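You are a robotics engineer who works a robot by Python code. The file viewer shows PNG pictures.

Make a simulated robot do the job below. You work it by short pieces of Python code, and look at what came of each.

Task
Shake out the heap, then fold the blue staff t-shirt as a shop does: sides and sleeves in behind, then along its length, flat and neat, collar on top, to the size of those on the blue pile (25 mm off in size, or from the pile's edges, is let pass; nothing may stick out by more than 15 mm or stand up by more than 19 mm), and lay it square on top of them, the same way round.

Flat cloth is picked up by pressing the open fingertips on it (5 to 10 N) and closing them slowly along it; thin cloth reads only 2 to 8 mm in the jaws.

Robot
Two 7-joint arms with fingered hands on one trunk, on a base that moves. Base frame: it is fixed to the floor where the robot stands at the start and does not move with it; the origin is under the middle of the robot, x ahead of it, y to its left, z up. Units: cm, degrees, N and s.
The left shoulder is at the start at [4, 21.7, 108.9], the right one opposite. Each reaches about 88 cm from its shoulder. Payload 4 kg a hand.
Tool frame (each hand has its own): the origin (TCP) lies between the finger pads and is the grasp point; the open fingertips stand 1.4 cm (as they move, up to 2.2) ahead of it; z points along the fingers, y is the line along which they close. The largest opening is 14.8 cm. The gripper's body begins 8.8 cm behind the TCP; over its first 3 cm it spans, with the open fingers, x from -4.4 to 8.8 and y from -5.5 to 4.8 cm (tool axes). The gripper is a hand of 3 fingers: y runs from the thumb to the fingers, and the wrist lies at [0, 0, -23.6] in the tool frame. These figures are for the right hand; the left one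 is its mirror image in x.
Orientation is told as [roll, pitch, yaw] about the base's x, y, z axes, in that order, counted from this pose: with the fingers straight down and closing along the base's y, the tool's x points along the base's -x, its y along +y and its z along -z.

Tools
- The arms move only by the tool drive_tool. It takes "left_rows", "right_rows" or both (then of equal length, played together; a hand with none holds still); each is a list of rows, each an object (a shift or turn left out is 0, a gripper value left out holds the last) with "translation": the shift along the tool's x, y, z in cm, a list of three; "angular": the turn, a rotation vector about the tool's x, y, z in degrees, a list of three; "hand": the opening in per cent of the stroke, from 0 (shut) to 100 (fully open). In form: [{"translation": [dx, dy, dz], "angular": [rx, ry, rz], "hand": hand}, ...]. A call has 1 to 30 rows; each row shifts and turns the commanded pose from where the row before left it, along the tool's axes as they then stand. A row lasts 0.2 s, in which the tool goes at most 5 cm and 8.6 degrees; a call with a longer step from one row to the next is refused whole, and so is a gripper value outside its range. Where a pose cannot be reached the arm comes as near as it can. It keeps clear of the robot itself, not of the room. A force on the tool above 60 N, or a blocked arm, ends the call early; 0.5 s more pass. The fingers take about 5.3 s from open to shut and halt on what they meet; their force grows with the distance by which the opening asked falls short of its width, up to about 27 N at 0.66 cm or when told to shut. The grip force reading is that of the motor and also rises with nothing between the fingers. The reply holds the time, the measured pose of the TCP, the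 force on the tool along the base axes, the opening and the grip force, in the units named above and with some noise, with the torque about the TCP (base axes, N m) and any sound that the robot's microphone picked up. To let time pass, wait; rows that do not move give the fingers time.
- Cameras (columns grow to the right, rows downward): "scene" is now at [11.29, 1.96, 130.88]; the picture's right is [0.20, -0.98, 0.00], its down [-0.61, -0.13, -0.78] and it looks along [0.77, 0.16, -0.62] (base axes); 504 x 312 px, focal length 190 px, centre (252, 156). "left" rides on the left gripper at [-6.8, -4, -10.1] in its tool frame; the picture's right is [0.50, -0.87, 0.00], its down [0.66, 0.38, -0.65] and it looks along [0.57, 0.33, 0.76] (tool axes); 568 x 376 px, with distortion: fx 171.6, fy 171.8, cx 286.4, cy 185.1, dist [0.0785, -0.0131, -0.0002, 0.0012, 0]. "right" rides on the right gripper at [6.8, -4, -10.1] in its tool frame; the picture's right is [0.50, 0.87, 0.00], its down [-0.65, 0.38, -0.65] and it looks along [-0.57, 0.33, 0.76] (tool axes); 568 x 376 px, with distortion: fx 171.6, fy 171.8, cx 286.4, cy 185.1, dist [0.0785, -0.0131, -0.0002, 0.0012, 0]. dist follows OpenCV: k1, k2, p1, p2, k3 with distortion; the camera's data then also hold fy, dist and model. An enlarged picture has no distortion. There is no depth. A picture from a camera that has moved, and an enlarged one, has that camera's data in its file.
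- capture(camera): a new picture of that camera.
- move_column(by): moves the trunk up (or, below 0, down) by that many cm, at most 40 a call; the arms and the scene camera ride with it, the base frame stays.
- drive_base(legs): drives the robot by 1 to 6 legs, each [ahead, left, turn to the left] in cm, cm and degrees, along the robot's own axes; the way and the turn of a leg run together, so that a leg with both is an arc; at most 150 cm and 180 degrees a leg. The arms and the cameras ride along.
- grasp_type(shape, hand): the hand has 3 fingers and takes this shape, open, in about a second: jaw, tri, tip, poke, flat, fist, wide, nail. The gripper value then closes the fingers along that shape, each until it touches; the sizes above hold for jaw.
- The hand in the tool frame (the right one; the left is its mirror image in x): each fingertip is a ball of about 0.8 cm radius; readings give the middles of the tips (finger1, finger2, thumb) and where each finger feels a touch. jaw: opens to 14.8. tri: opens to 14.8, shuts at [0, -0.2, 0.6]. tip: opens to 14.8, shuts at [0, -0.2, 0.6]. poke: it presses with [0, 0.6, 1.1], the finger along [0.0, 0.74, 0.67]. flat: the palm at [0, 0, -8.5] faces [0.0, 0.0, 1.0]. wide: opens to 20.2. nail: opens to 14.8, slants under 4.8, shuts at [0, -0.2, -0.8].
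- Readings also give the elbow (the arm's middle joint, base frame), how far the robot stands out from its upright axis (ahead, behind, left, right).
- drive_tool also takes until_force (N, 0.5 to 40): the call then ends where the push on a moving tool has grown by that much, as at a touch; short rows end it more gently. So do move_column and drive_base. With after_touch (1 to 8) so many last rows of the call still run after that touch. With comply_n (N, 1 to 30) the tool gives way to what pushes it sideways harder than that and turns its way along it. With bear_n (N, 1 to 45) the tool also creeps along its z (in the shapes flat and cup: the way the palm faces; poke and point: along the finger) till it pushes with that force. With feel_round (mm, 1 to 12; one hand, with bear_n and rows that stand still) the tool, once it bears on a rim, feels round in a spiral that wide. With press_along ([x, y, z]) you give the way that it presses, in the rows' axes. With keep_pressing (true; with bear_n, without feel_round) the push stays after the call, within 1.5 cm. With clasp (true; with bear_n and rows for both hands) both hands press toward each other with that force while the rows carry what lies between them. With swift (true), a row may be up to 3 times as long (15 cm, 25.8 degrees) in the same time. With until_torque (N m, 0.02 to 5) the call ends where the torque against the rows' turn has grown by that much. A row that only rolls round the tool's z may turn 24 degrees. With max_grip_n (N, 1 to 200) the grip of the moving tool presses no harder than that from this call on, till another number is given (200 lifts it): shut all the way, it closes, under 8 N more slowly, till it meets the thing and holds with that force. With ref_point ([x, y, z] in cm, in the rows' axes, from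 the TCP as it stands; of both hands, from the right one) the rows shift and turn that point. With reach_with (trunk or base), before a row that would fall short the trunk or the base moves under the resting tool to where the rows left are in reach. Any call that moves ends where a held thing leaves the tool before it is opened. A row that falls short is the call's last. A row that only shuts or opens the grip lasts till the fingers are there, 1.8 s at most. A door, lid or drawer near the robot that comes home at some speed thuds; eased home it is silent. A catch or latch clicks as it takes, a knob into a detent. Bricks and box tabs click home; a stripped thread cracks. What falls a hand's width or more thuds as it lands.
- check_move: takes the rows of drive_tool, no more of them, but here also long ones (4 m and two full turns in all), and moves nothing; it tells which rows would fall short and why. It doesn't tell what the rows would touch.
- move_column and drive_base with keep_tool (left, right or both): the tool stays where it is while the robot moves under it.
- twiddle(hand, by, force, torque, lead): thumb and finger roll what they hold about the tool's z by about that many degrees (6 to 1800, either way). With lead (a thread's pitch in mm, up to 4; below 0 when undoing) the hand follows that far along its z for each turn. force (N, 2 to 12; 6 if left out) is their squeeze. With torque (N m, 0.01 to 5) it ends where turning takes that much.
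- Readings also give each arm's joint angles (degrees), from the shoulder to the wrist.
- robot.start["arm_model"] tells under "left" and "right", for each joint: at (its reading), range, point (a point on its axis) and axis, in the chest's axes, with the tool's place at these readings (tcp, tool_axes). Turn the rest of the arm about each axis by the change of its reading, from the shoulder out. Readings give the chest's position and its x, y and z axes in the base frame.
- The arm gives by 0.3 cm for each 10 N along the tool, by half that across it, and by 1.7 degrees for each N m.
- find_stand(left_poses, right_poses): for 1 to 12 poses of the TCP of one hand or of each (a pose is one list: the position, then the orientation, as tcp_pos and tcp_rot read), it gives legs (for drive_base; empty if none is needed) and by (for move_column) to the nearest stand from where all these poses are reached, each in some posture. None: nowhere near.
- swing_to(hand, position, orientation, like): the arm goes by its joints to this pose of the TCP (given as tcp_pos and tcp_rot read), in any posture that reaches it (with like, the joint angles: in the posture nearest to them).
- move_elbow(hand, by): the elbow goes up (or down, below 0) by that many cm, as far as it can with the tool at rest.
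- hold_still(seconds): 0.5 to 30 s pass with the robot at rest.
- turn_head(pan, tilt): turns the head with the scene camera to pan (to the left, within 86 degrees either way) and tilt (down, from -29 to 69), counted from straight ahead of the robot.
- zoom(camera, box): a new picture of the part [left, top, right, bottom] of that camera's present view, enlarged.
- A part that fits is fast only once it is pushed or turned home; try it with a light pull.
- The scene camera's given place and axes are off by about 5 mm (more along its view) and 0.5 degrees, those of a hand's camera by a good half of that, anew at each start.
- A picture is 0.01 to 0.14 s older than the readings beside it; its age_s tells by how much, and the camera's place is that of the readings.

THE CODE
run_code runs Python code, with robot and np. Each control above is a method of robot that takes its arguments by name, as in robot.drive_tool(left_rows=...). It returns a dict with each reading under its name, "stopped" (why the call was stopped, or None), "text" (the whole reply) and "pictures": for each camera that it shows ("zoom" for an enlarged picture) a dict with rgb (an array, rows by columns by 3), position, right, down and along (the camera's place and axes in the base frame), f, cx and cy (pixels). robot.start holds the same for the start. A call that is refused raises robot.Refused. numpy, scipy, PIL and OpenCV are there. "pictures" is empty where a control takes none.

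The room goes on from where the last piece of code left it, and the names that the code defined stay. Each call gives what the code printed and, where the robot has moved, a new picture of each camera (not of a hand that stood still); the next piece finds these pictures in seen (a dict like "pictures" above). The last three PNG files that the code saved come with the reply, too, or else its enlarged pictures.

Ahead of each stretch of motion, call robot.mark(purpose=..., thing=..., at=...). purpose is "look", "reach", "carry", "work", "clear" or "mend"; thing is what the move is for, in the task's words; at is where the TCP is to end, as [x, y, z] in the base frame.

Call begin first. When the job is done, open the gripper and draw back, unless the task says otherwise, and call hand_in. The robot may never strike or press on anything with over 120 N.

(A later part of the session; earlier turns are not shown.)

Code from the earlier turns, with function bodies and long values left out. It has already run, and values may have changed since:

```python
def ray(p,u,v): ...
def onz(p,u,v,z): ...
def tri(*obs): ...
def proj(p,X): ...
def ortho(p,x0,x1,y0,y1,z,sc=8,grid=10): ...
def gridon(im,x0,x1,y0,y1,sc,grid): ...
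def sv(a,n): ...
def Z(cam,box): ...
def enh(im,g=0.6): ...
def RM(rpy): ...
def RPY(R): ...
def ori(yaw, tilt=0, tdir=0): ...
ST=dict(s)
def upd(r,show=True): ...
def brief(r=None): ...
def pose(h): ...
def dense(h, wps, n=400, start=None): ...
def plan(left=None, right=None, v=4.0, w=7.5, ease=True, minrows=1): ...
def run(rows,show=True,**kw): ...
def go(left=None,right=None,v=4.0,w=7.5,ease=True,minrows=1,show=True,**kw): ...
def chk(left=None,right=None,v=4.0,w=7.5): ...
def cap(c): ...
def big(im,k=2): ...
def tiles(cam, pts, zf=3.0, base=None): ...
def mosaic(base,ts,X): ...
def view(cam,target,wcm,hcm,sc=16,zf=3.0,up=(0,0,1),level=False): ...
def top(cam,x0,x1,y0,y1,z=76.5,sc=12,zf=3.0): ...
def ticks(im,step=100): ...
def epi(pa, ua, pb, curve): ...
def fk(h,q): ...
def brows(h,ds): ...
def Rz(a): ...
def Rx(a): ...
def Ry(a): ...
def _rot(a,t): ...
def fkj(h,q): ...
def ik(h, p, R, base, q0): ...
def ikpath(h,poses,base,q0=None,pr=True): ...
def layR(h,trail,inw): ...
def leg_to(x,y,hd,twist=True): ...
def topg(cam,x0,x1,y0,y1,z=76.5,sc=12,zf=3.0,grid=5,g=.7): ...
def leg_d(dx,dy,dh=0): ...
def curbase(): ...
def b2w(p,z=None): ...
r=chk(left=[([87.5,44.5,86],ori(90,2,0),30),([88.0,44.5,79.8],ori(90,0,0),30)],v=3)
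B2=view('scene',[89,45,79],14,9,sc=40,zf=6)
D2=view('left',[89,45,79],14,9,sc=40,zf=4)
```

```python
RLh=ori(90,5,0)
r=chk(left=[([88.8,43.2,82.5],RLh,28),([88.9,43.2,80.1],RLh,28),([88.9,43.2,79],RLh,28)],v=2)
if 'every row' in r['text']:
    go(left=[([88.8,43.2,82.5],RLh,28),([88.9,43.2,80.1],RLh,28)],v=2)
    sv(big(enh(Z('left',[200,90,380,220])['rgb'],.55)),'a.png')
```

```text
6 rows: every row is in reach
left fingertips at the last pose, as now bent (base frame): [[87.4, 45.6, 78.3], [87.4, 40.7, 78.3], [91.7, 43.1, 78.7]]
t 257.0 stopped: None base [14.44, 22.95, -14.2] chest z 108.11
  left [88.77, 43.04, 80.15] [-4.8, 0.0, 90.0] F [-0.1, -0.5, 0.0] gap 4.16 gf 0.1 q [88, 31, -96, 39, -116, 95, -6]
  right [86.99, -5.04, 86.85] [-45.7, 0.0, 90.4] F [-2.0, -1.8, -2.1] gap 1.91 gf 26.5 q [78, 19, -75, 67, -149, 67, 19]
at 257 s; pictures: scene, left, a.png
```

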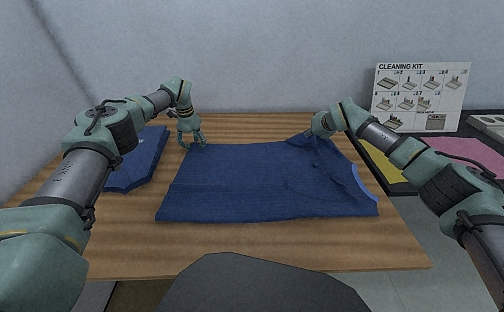

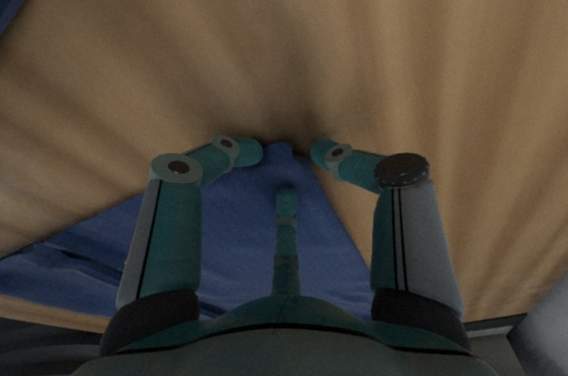

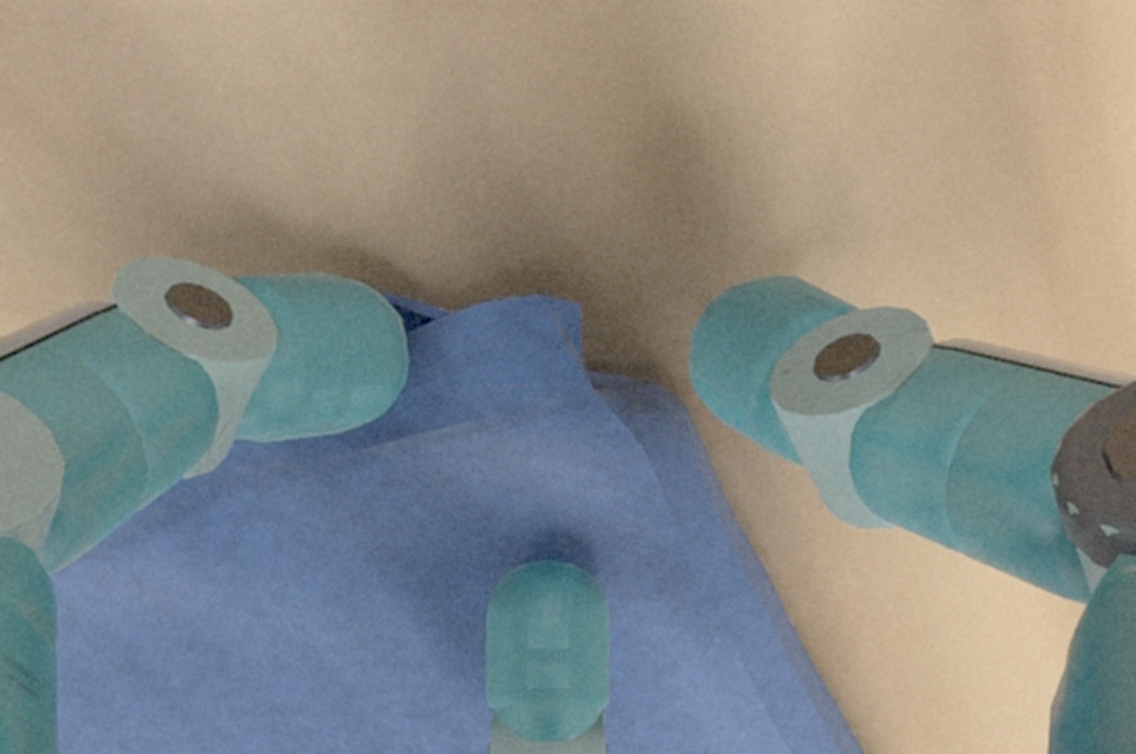

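```python
upd(robot.drive_tool(left_rows=[{},{},{},{},{},{'hand':18},{'hand':10},{'hand':0},{'hand':0}],bear_n=6)); print(ST['left_fingertips'])
robot.mark(purpose='work',thing='blue staff t-shirt: fold the far side and sleeve in',at=[85.5,43.5,83.7])
go(left=[([88,43.2,81.4],ori(90,10,0)),([85.5,43.5,83.7],ori(90,22,0))],right=[([86.5,-5.5,87],None),([85,-6,87.3],ori(90,45,0))],v=2,w=6)
sv(big(enh(Z('left',[200,70,380,200])['rgb'],.55)),'a.png')
sv(topg('scene',45,102,-28,58,z=78.4,sc=14,zf=3),'b.png')
```

```text
t 260.9 stopped: None base [14.44, 22.95, -14.2] chest z 108.11
  left [88.83, 42.97, 79.23] [-4.8, 0.1, 90.0] F [-1.0, -1.7, 4.4] gap 1.6 gf 27.3 q [87, 31, -96, 37, -116, 94, -7]
  right [87.01, -5.04, 86.82] [-45.7, -0.1, 90.4] F [-1.9, -1.7, -2.2] gap 1.89 gf 26.8 q [78, 19, -75, 66, -149, 66, 19]
[[-0.81, 0.4, 0.22], [0.85, 0.43, 0.18], [-0.03, -0.96, 0.31]]
t 263.3 stopped: None base [14.44, 22.95, -14.2] chest z 108.11
  left [85.39, 43.65, 83.44] [-22.0, 0.0, 90.1] F [-0.1, -0.7, 0.3] gap 1.57 gf 27.0 q [90, 50, -94, 83, -131, 84, 26]
  right [84.93, -6.19, 87.25] [-45.1, 0.0, 89.8] F [-2.7, -1.0, -2.6] gap 1.89 gf 27.0 q [78, 23, -75, 73, -150, 70, 21]
at 264 s; pictures: scene, right, left, a.png, b.png
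```

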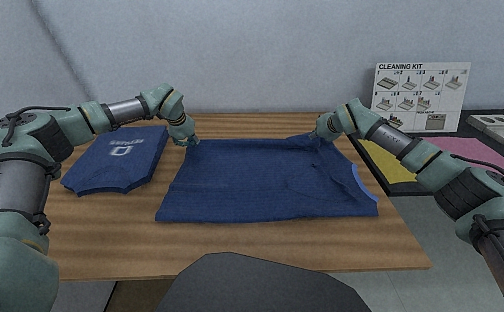

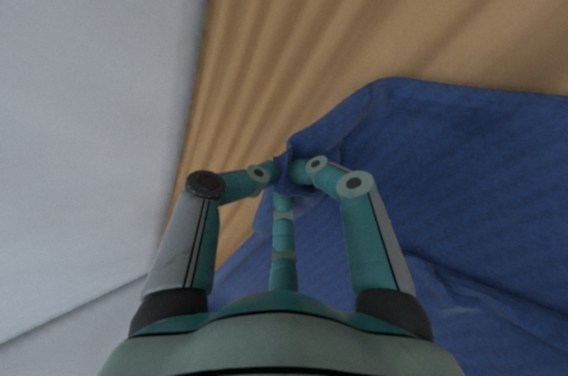

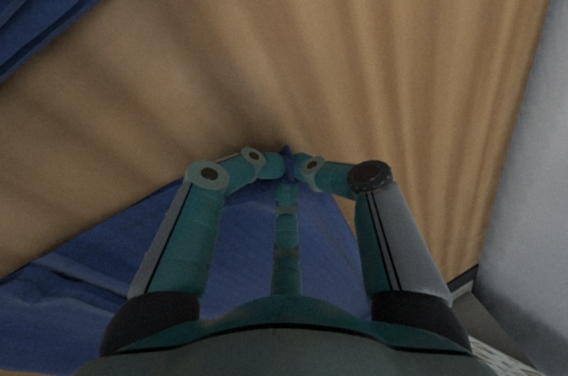

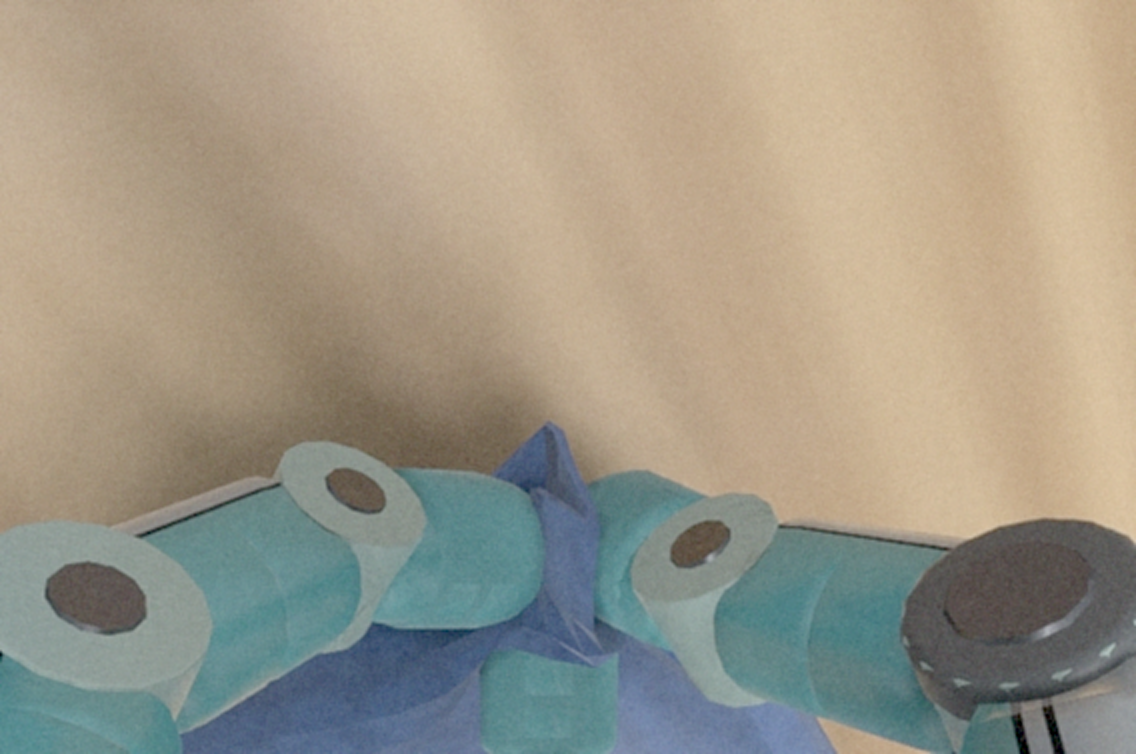

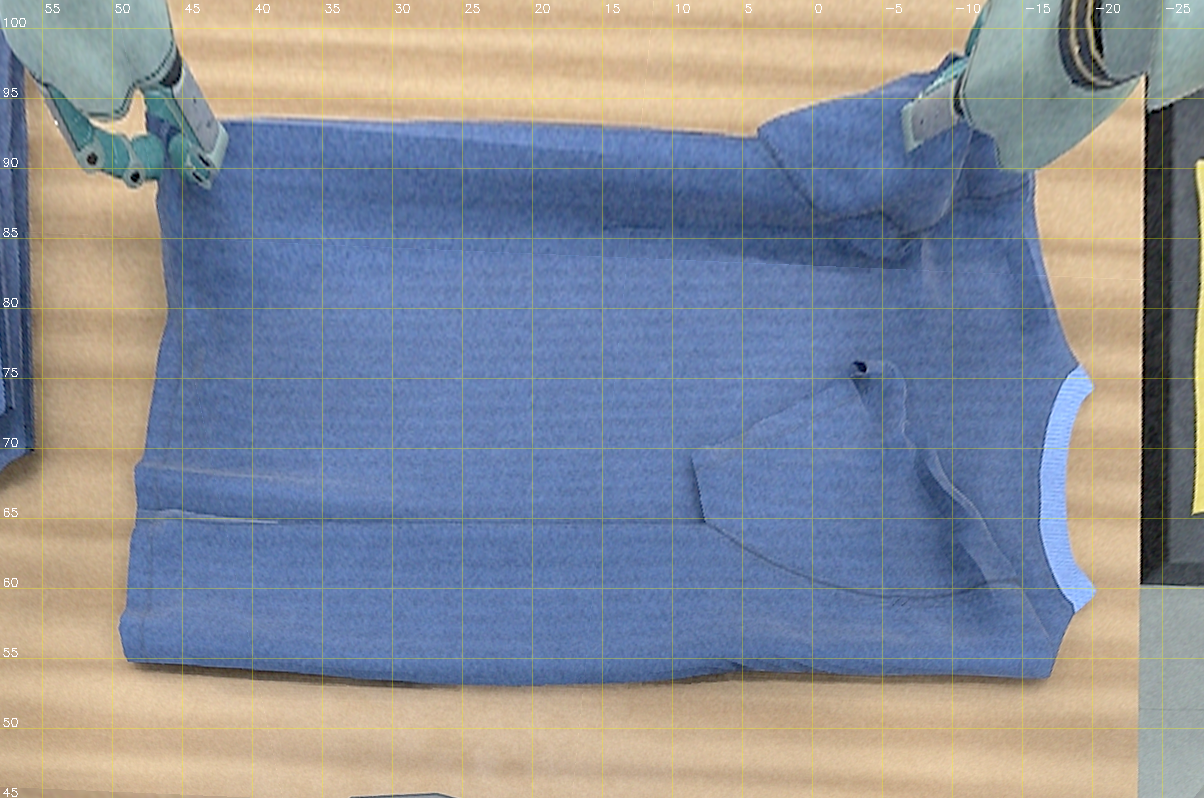

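```python
L=[([81,43.8,84.5],ori(90,28,0)),([77,44,83.7],ori(90,33,0)),([74.3,44,82.3],ori(90,36,0))]
Rw=[([81,-6.2,88],ori(90,45,0)),([76,-6.2,86.7],ori(90,45,0)),([73,-6.2,84.3],ori(90,42,0))]
r=chk(left=L,right=Rw,v=2,w=5)
if 'every row' in r['text']:
    go(left=L,right=Rw,v=2,w=5)
    sv(topg('scene',45,102,-28,58,z=78.8,sc=14,zf=3),'a.png')
    sv(np.hstack([topg('left',64,92,22,52,z=78.6,sc=20,zf=2,grid=2),topg('right',64,92,-22,8,z=78.6,sc=20,zf=2,grid=2)]),'b.png')
```

```text
9 rows: every row is in reach
left fingertips at the last pose, as now bent (base frame): [[74.3, 44.8, 81.9], [74.3, 43.2, 81.9], [75.5, 44.0, 82.6]]
right fingertips at the last pose, as now bent (base frame): [[72.8, -7.1, 83.8], [72.8, -5.3, 84.0], [74.0, -6.2, 84.8]]
t 267.2 stopped: None base [14.44, 22.95, -14.2] chest z 108.11
  left [74.51, 43.96, 82.23] [-36.1, 0.0, 90.1] F [0.1, -0.5, 1.0] gap 1.55 gf 26.6 q [84, 65, -96, 122, -160, 87, 55]
  right [73.0, -6.24, 84.35] [-41.7, -0.1, 90.2] F [-1.5, -0.8, -2.0] gap 1.89 gf 27.2 q [74, 37, -78, 104, -158, 81, 32]
at 267 s; pictures: scene, right, left, a.png, b.png
```

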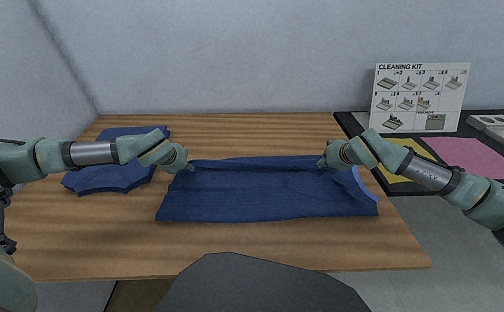

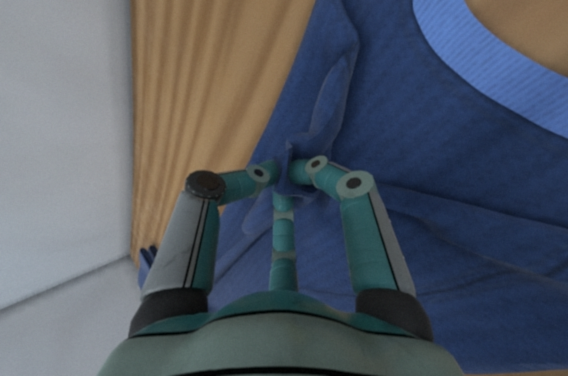

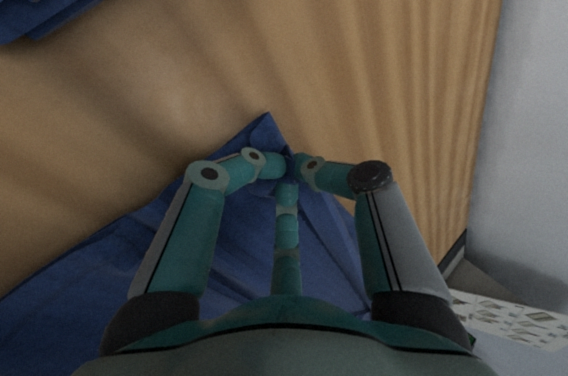

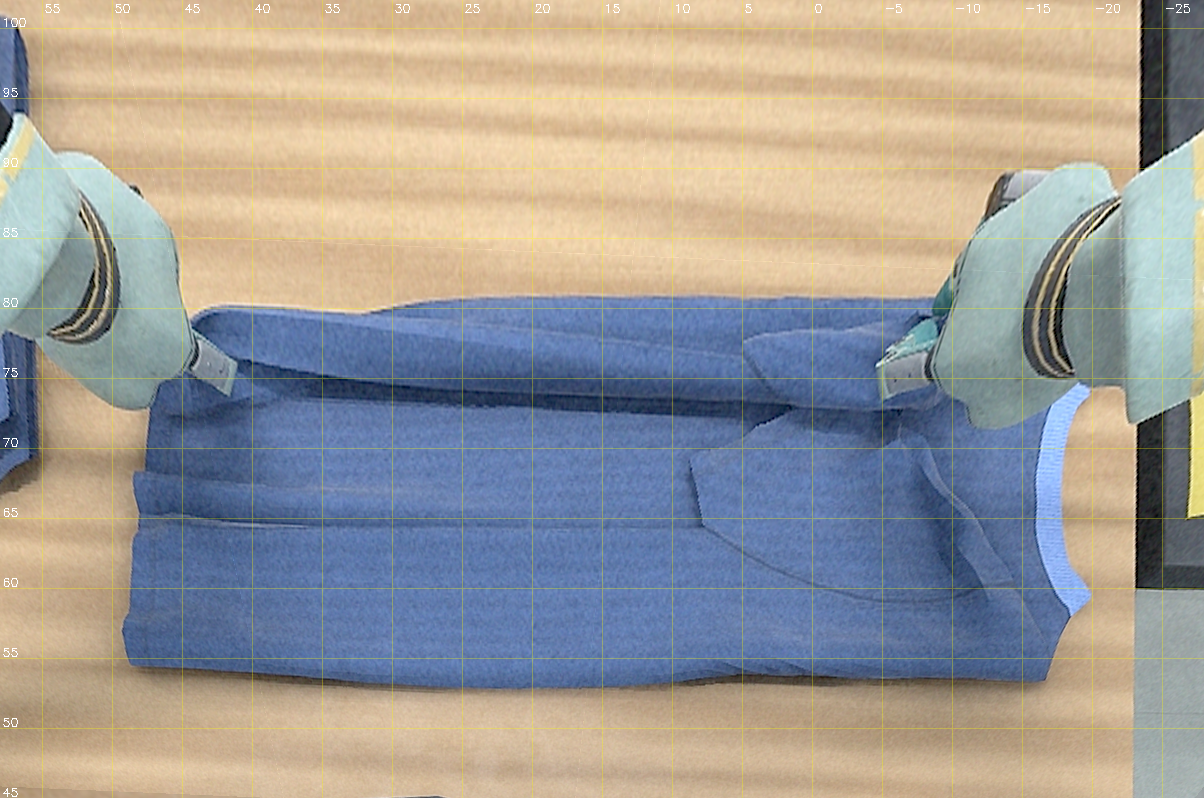

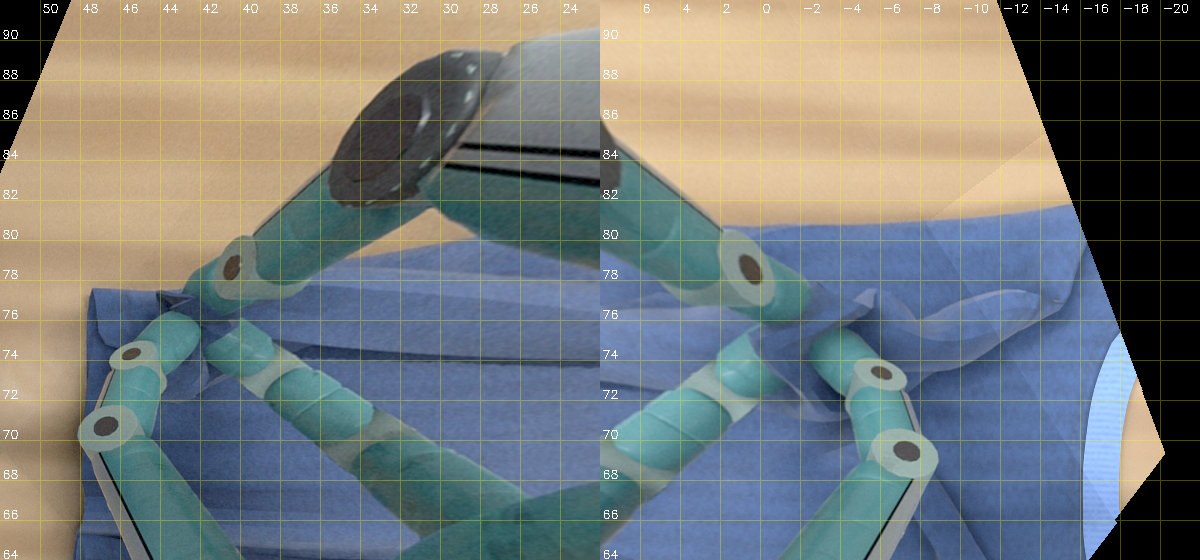

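```python
D2=view('left',[74,42,79.5],22,16,sc=40,zf=2.5); B2=view('scene',[75,36,80],30,14,sc=36,zf=6)
sv(ticks(enh(D2['rgb'],.55)),'a.png'); sv(ticks(enh(B2['rgb'],.6)),'b.png')
E2=view('right',[77,20,80],20,14,sc=45,zf=4); sv(ticks(enh(E2['rgb'],.6)),'c.png')
```

```text
at 267 s; pictures: a.png, b.png, c.png
```

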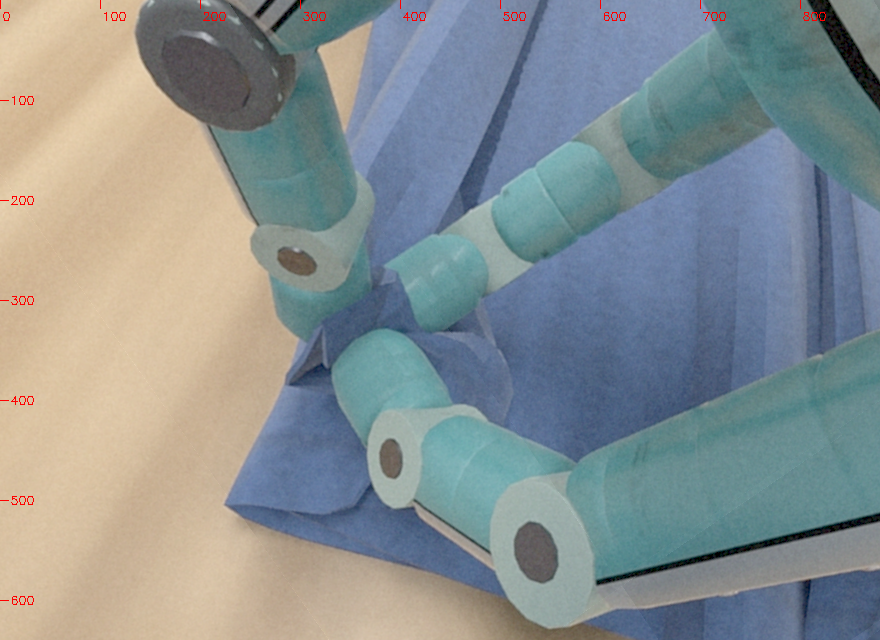

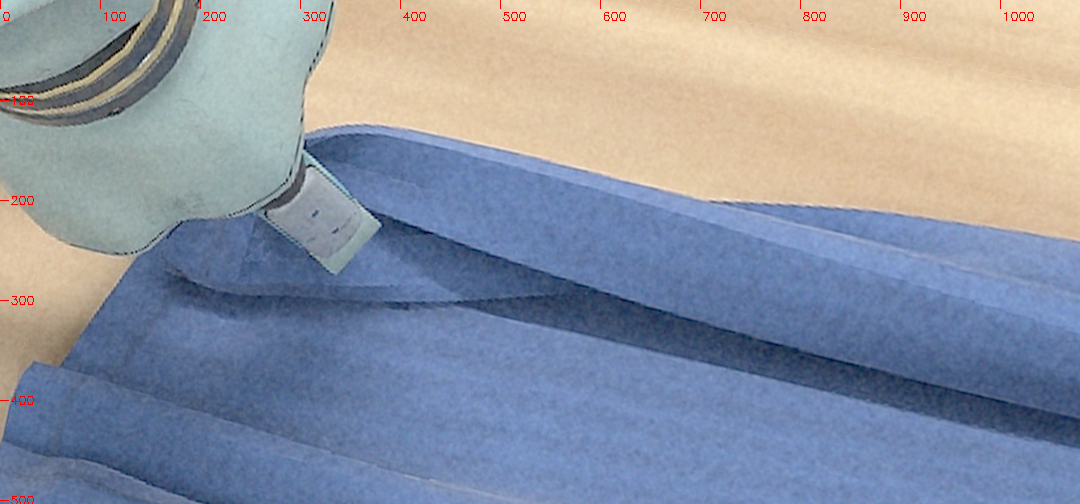

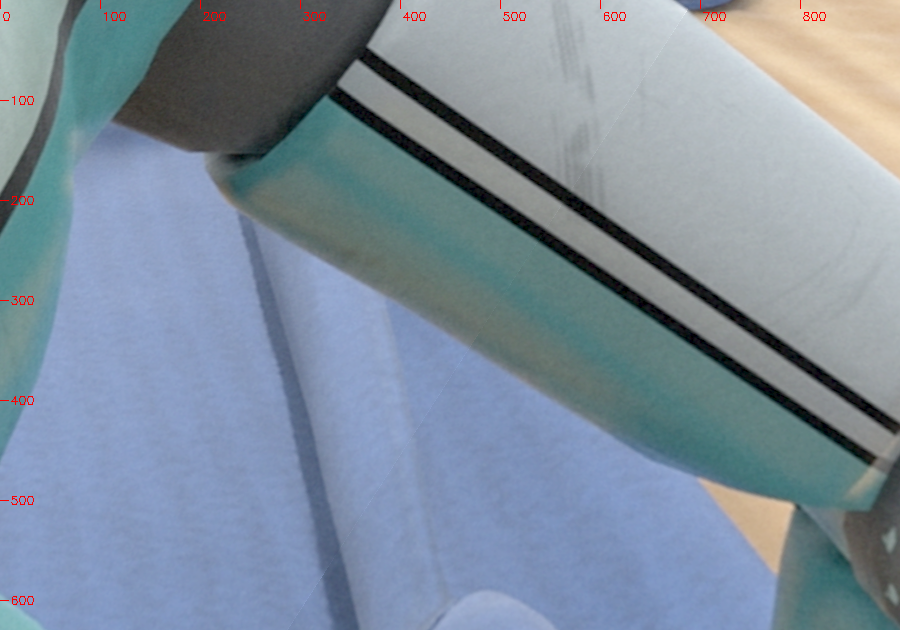

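```python
robot.mark(purpose='mend',thing='blue staff t-shirt: move the far fold out at the hem',at=[87,43.4,82])
L=[([80.5,43.8,84.3],ori(90,40,0)),([87,43.4,82.2],ori(90,52,0))]
Rw=[([80,-6.2,88],ori(90,45,0)),([88,-6.0,86],ori(90,52,0))]
L3=[([83,43.6,82.4],ori(90,60,0)),([78.5,43.9,82.6],ori(90,55,0)),([74.5,44,82],ori(90,42,0))]
R3=[([82,-6.1,87.3],ori(90,58,0)),([76.5,-6.2,86.7],ori(90,52,0)),([72,-6.2,84.3],ori(90,42,0))]
r=chk(left=L+L3,right=Rw+R3,v=2,w=5)
```

```text
19 rows: left hand would fall short: row 9, 11, 12, 13 (row 9: joint 5 at its end (1 is at the shoulder); short by 0.6 cm and 2.0 degrees; another posture of the arm reaches the last pose; with reach_with the robot looks for a place from which the rows are in reach)
left fingertips at the last pose, as now bent (base frame): [[74.3, 44.8, 81.6], [74.3, 43.2, 81.6], [75.4, 44.0, 82.5]]
right fingertips at the last pose, as now bent (base frame): [[71.8, -7.1, 83.8], [71.8, -5.3, 83.9], [73.0, -6.2, 84.8]]
at 267 s; pictures: scene
```

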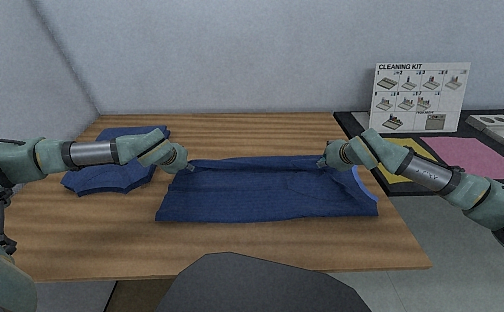

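```python
L=[([80.5,43.8,84.3],ori(90,38,0)),([87,43.4,82.2],ori(90,48,0))]
Rw=[([80,-6.2,88],ori(90,45,0)),([88,-6.0,86],ori(90,50,0))]
r=chk(left=L,right=Rw,v=2,w=5)
go(left=L,right=Rw,v=2,w=5)
D2=view('left',[84,44,80],20,15,sc=40,zf=2.5); sv(ticks(enh(D2['rgb'],.55)),'a.png')
sv(topg('scene',45,102,-28,58,z=78.4,sc=14,zf=3),'b.png')
```

```text
10 rows: every row is in reach
left fingertips at the last pose, as now bent (base frame): [[86.8, 44.2, 81.8], [86.8, 42.6, 81.8], [87.8, 43.4, 82.8]]
right fingertips at the last pose, as now bent (base frame): [[87.8, -6.9, 85.5], [87.8, -5.1, 85.7], [88.9, -6.0, 86.7]]
t 269.9 stopped: None base [14.44, 22.95, -14.2] chest z 108.1
  left [86.94, 43.38, 82.27] [-48.2, -0.3, 89.9] F [-0.6, -0.3, 0.9] gap 1.55 gf 27.0 q [82, 56, -96, 100, -165, 70, 59]
  right [88.03, -5.95, 86.04] [-50.2, 0.3, 90.2] F [-1.9, -2.0, -1.5] gap 1.89 gf 27.1 q [75, 20, -73, 66, -153, 61, 21]
at 270 s; pictures: scene, right, left, a.png, b.png
```

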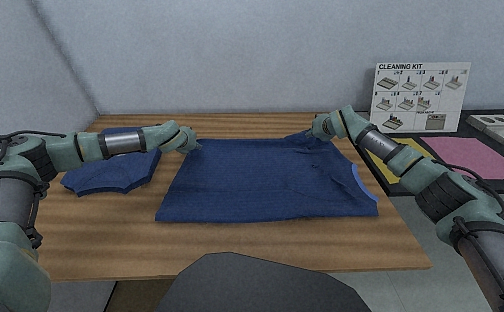

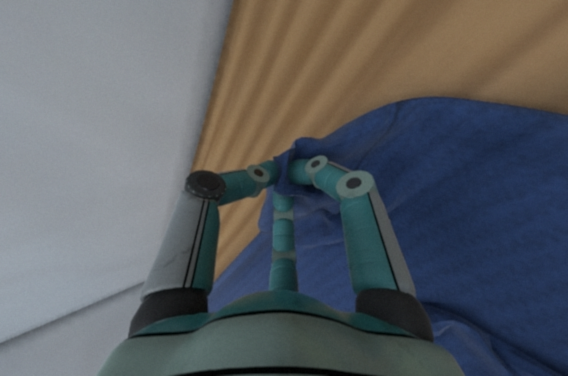

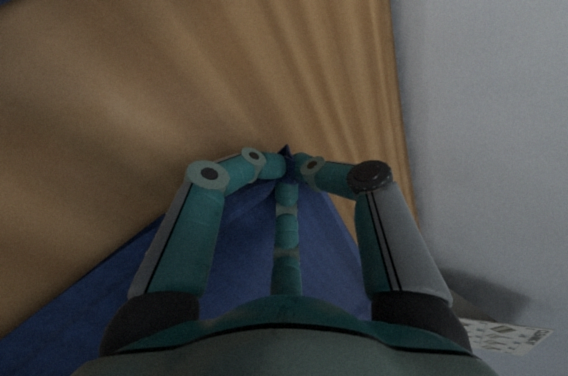

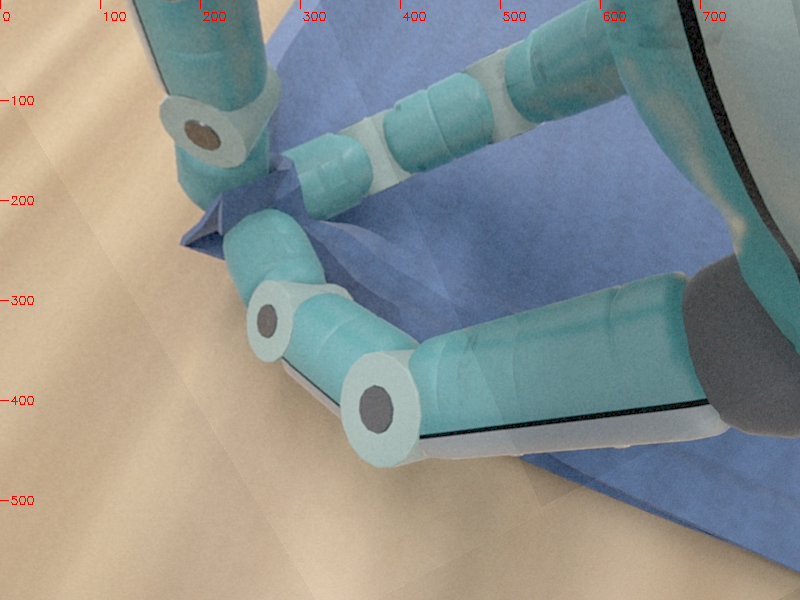

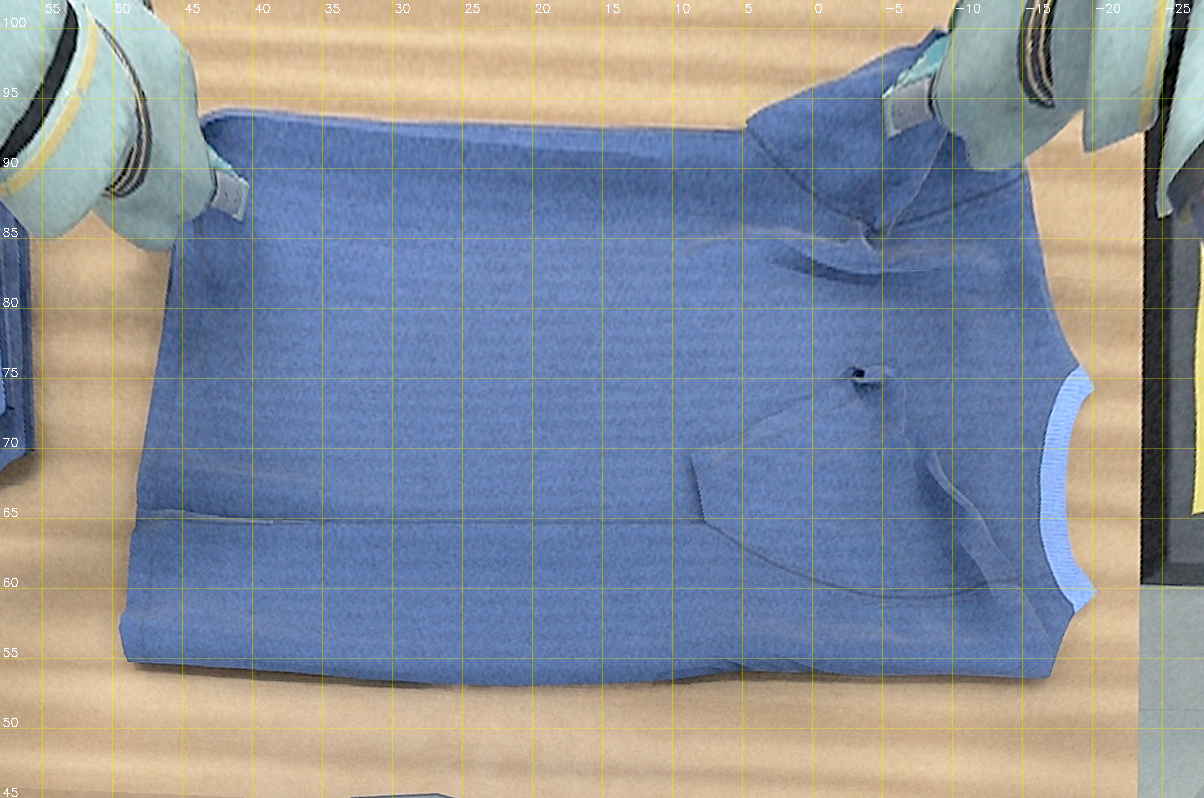

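```python
robot.mark(purpose='work',thing='blue staff t-shirt: fold the far side and sleeve in',at=[78,44,81.4])
L=[([87.2,43.4,80.5],ori(90,48,-6)),([84,43.6,80.6],ori(90,48,-10)),([78.5,44,81.5],ori(90,44,-12))]
Rw=[([88.5,-6,84.5],ori(90,52,0)),([85,-6.1,85],ori(90,55,0)),([77,-6.2,86],ori(90,50,0))]
r=chk(left=L,right=Rw,v=1.7,w=5)
if 'every row' in r['text']:
    go(left=L,right=Rw,v=1.7,w=5)
    D2=view('left',[80,44,80],20,15,sc=40,zf=2.5); sv(ticks(enh(D2['rgb'],.55)),'a.png')
    sv(topg('scene',45,102,-28,58,z=78.8,sc=14,zf=3),'b.png')
    sv(np.hstack([topg('left',64,92,22,52,z=78.6,sc=20,zf=2,grid=2),topg('right',64,92,-22,8,z=78.6,sc=20,zf=2,grid=2)]),'c.png')
```

```text
10 rows: every row is in reach
left fingertips at the last pose, as now bent (base frame): [[78.4, 44.7, 81.0], [78.3, 43.2, 81.2], [79.4, 44.0, 82.0]]
right fingertips at the last pose, as now bent (base frame): [[76.8, -7.1, 85.5], [76.8, -5.3, 85.6], [77.9, -6.2, 86.6]]
t 272.8 stopped: None base [14.44, 22.95, -14.2] chest z 108.05
  left [78.52, 44.01, 81.44] [-42.9, 8.6, 86.8] F [0.3, -1.2, 0.5] gap 1.55 gf 27.1 q [77, 68, -92, 116, -159, 66, 62]
  right [77.02, -6.2, 86.02] [-50.2, -0.1, 89.6] F [-2.0, -1.5, -2.4] gap 1.89 gf 26.8 q [72, 35, -75, 99, -164, 75, 34]
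at 274 s; pictures: scene, right, left, a.png, b.png, c.png
```

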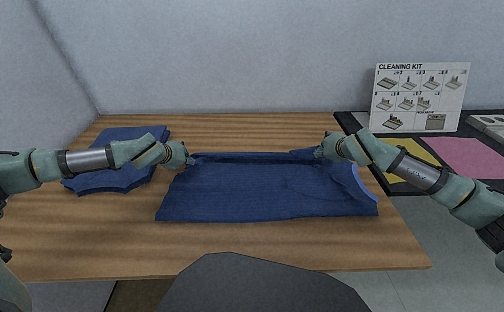

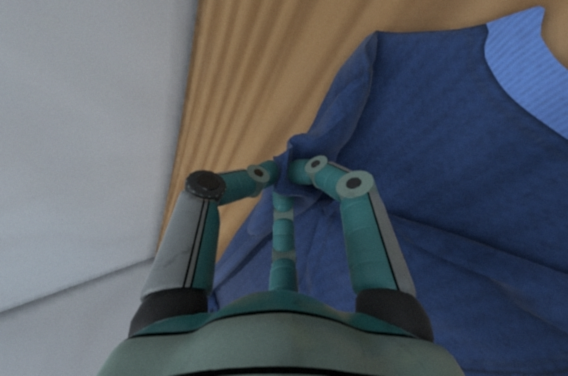

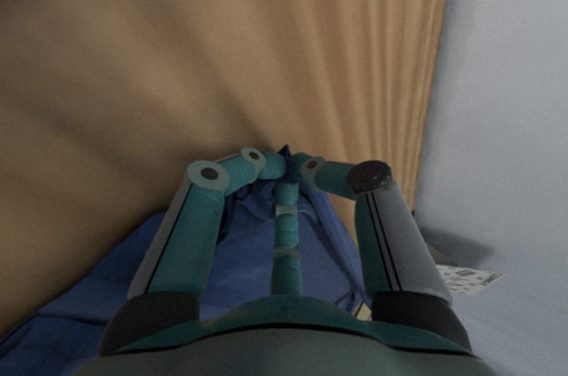

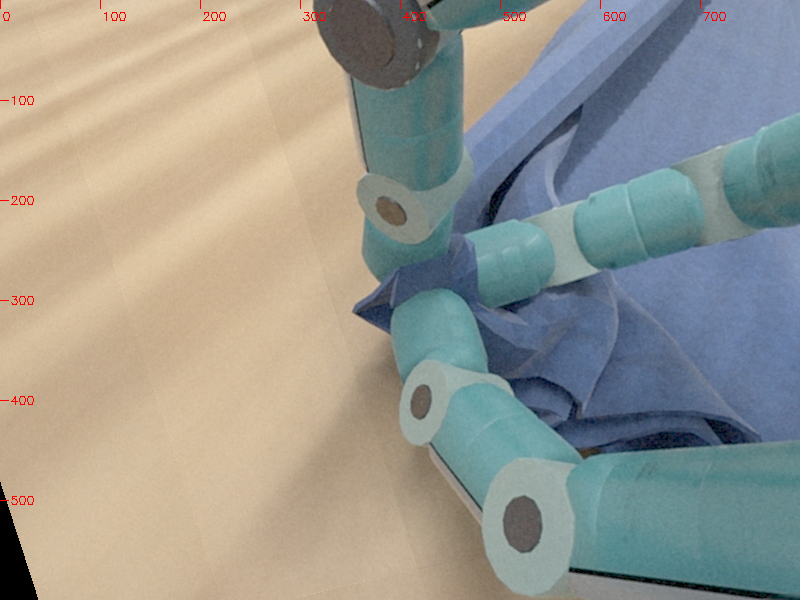

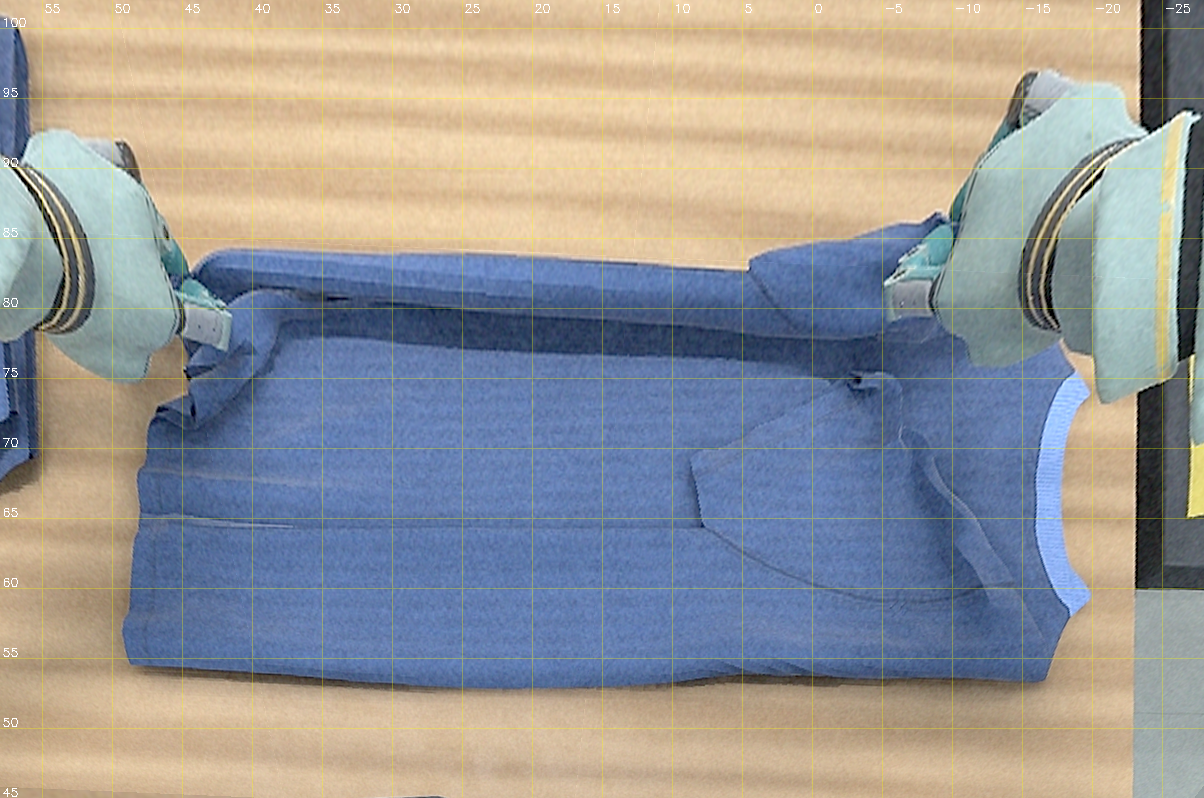

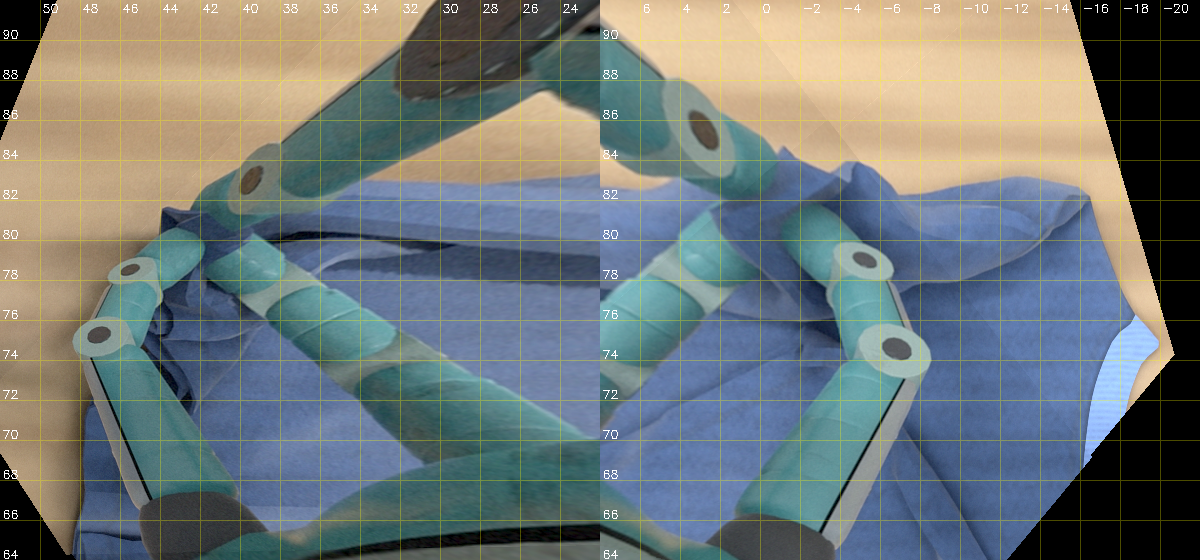

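```python
robot.mark(purpose='mend',thing='blue staff t-shirt: draw the far hem corner out flat',at=[88.6,43.8,81.3])
L=[([83,44.3,83],ori(90,44,-10)),([88.6,43.8,81.3],ori(90,42,-6))]
Rw=[([83,-6.1,87.5],ori(90,50,0)),([90.5,-5.8,85.5],ori(90,48,0))]
r=chk(left=L,right=Rw,v=2,w=5)
if 'every row' in r['text']:
    go(left=L,right=Rw,v=2,w=5)
    D2=view('left',[84,44,80],20,15,sc=40,zf=2.5); sv(ticks(enh(D2['rgb'],.55)),'a.png')
    sv(topg('scene',45,102,-28,58,z=78.4,sc=14,zf=3),'b.png')
```

```text
9 rows: every row is in reach
left fingertips at the last pose, as now bent (base frame): [[88.4, 44.6, 81.0], [88.4, 43.0, 81.1], [89.5, 43.8, 81.9]]
right fingertips at the last pose, as now bent (base frame): [[90.3, -6.7, 84.9], [90.3, -4.9, 85.1], [91.4, -5.8, 86.0]]
t 276.2 stopped: None base [14.44, 22.95, -14.2] chest z 108.15
  left [88.54, 43.75, 81.36] [-42.3, 4.1, 88.3] F [-1.1, -0.6, 0.6] gap 1.55 gf 26.6 q [81, 56, -92, 92, -149, 62, 50]
  right [90.59, -5.77, 85.42] [-47.9, -0.1, 90.3] F [-2.8, -1.5, -1.5] gap 1.89 gf 27.0 q [77, 14, -72, 52, -146, 58, 13]
at 276 s; pictures: scene, right, left, a.png, b.png
```

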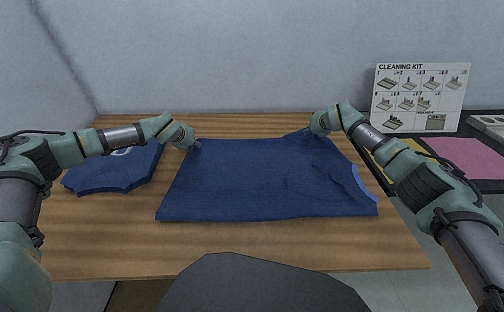

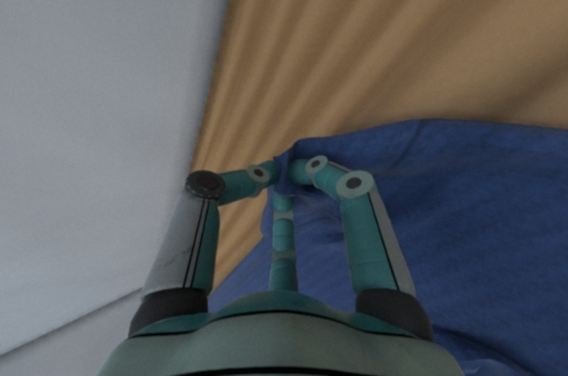

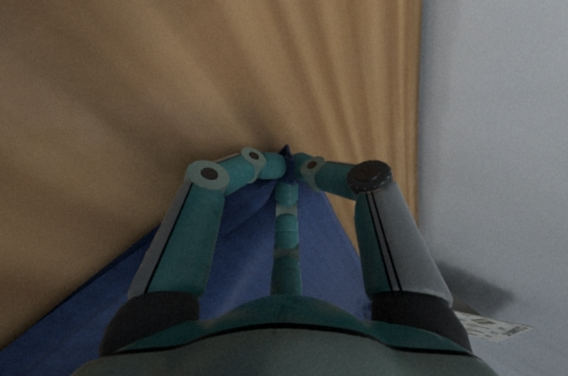

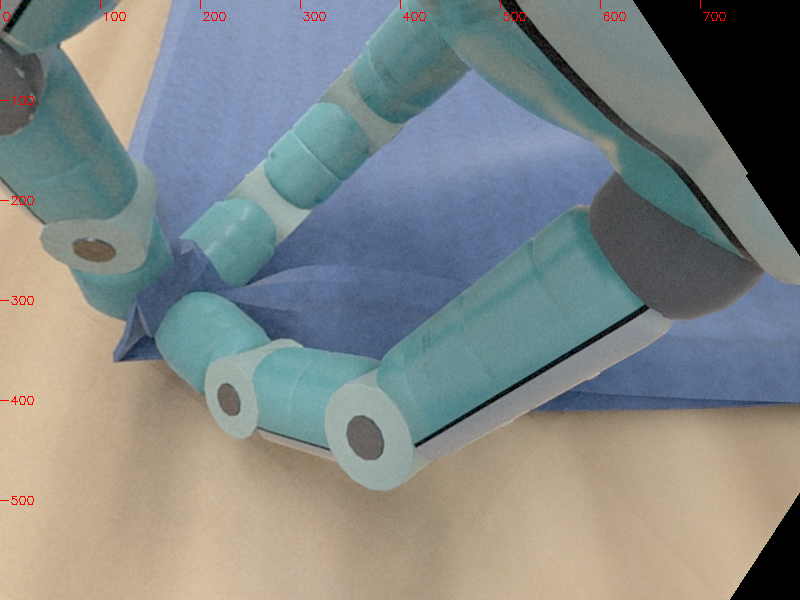

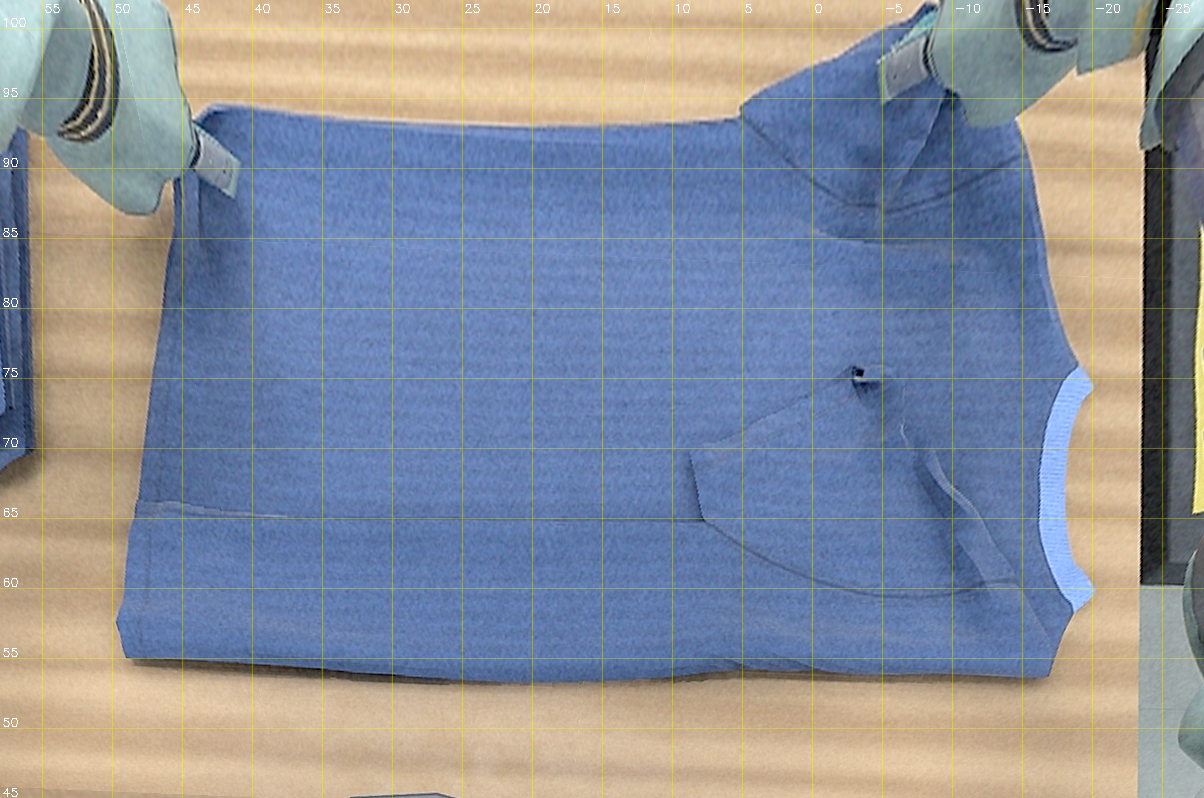

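```python
robot.mark(purpose='mend',thing="blue staff t-shirt's far hem corner: grip anew",at=[89.3,43.2,83])
rows=plan(left=[([88.9,43.7,80.6],ori(90,22,0))],v=2,w=6); rows['left_rows']+=[{'hand':24}]
run(rows)
go(left=[([89.2,43.4,83.5],ori(90,9,0),20)],v=2,w=6)
B2=view('scene',[89,44,79],14,9,sc=40,zf=6); D2=view('left',[89,44,79],14,9,sc=40,zf=4)
sv(np.hstack([ticks(enh(k['rgb'],.6)) for k in(B2,D2)]),'b.png')
sv(topg('left',80,96,34,54,z=78.8,sc=40,zf=2.5,grid=2),'a.png')
```

```text
t 279.3 stopped: None base [14.44, 22.95, -14.2] chest z 107.99
  left [88.95, 43.71, 80.64] [-21.8, -0.1, 90.0] F [-0.5, -0.5, 0.6] gap 3.53 gf 0.0 q [89, 45, -99, 70, -124, 76, 23]
  right [90.61, -5.78, 85.4] [-47.9, -0.1, 90.3] F [-2.3, -1.2, -2.1] gap 1.89 gf 26.7 q [77, 14, -72, 52, -146, 58, 13]
t 280.7 stopped: None base [14.44, 22.96, -14.2] chest z 107.99
  left [89.23, 43.37, 83.52] [-9.1, -0.1, 89.9] F [-0.1, 0.1, -0.1] gap 2.86 gf 0.0 q [93, 35, -101, 48, -113, 91, 0]
  right [90.62, -5.77, 85.41] [-47.9, -0.1, 90.3] F [-2.5, -1.4, -1.7] gap 1.89 gf 27.7 q [77, 14, -72, 52, -146, 58, 13]
at 281 s; pictures: scene, left, b.png, a.png
```

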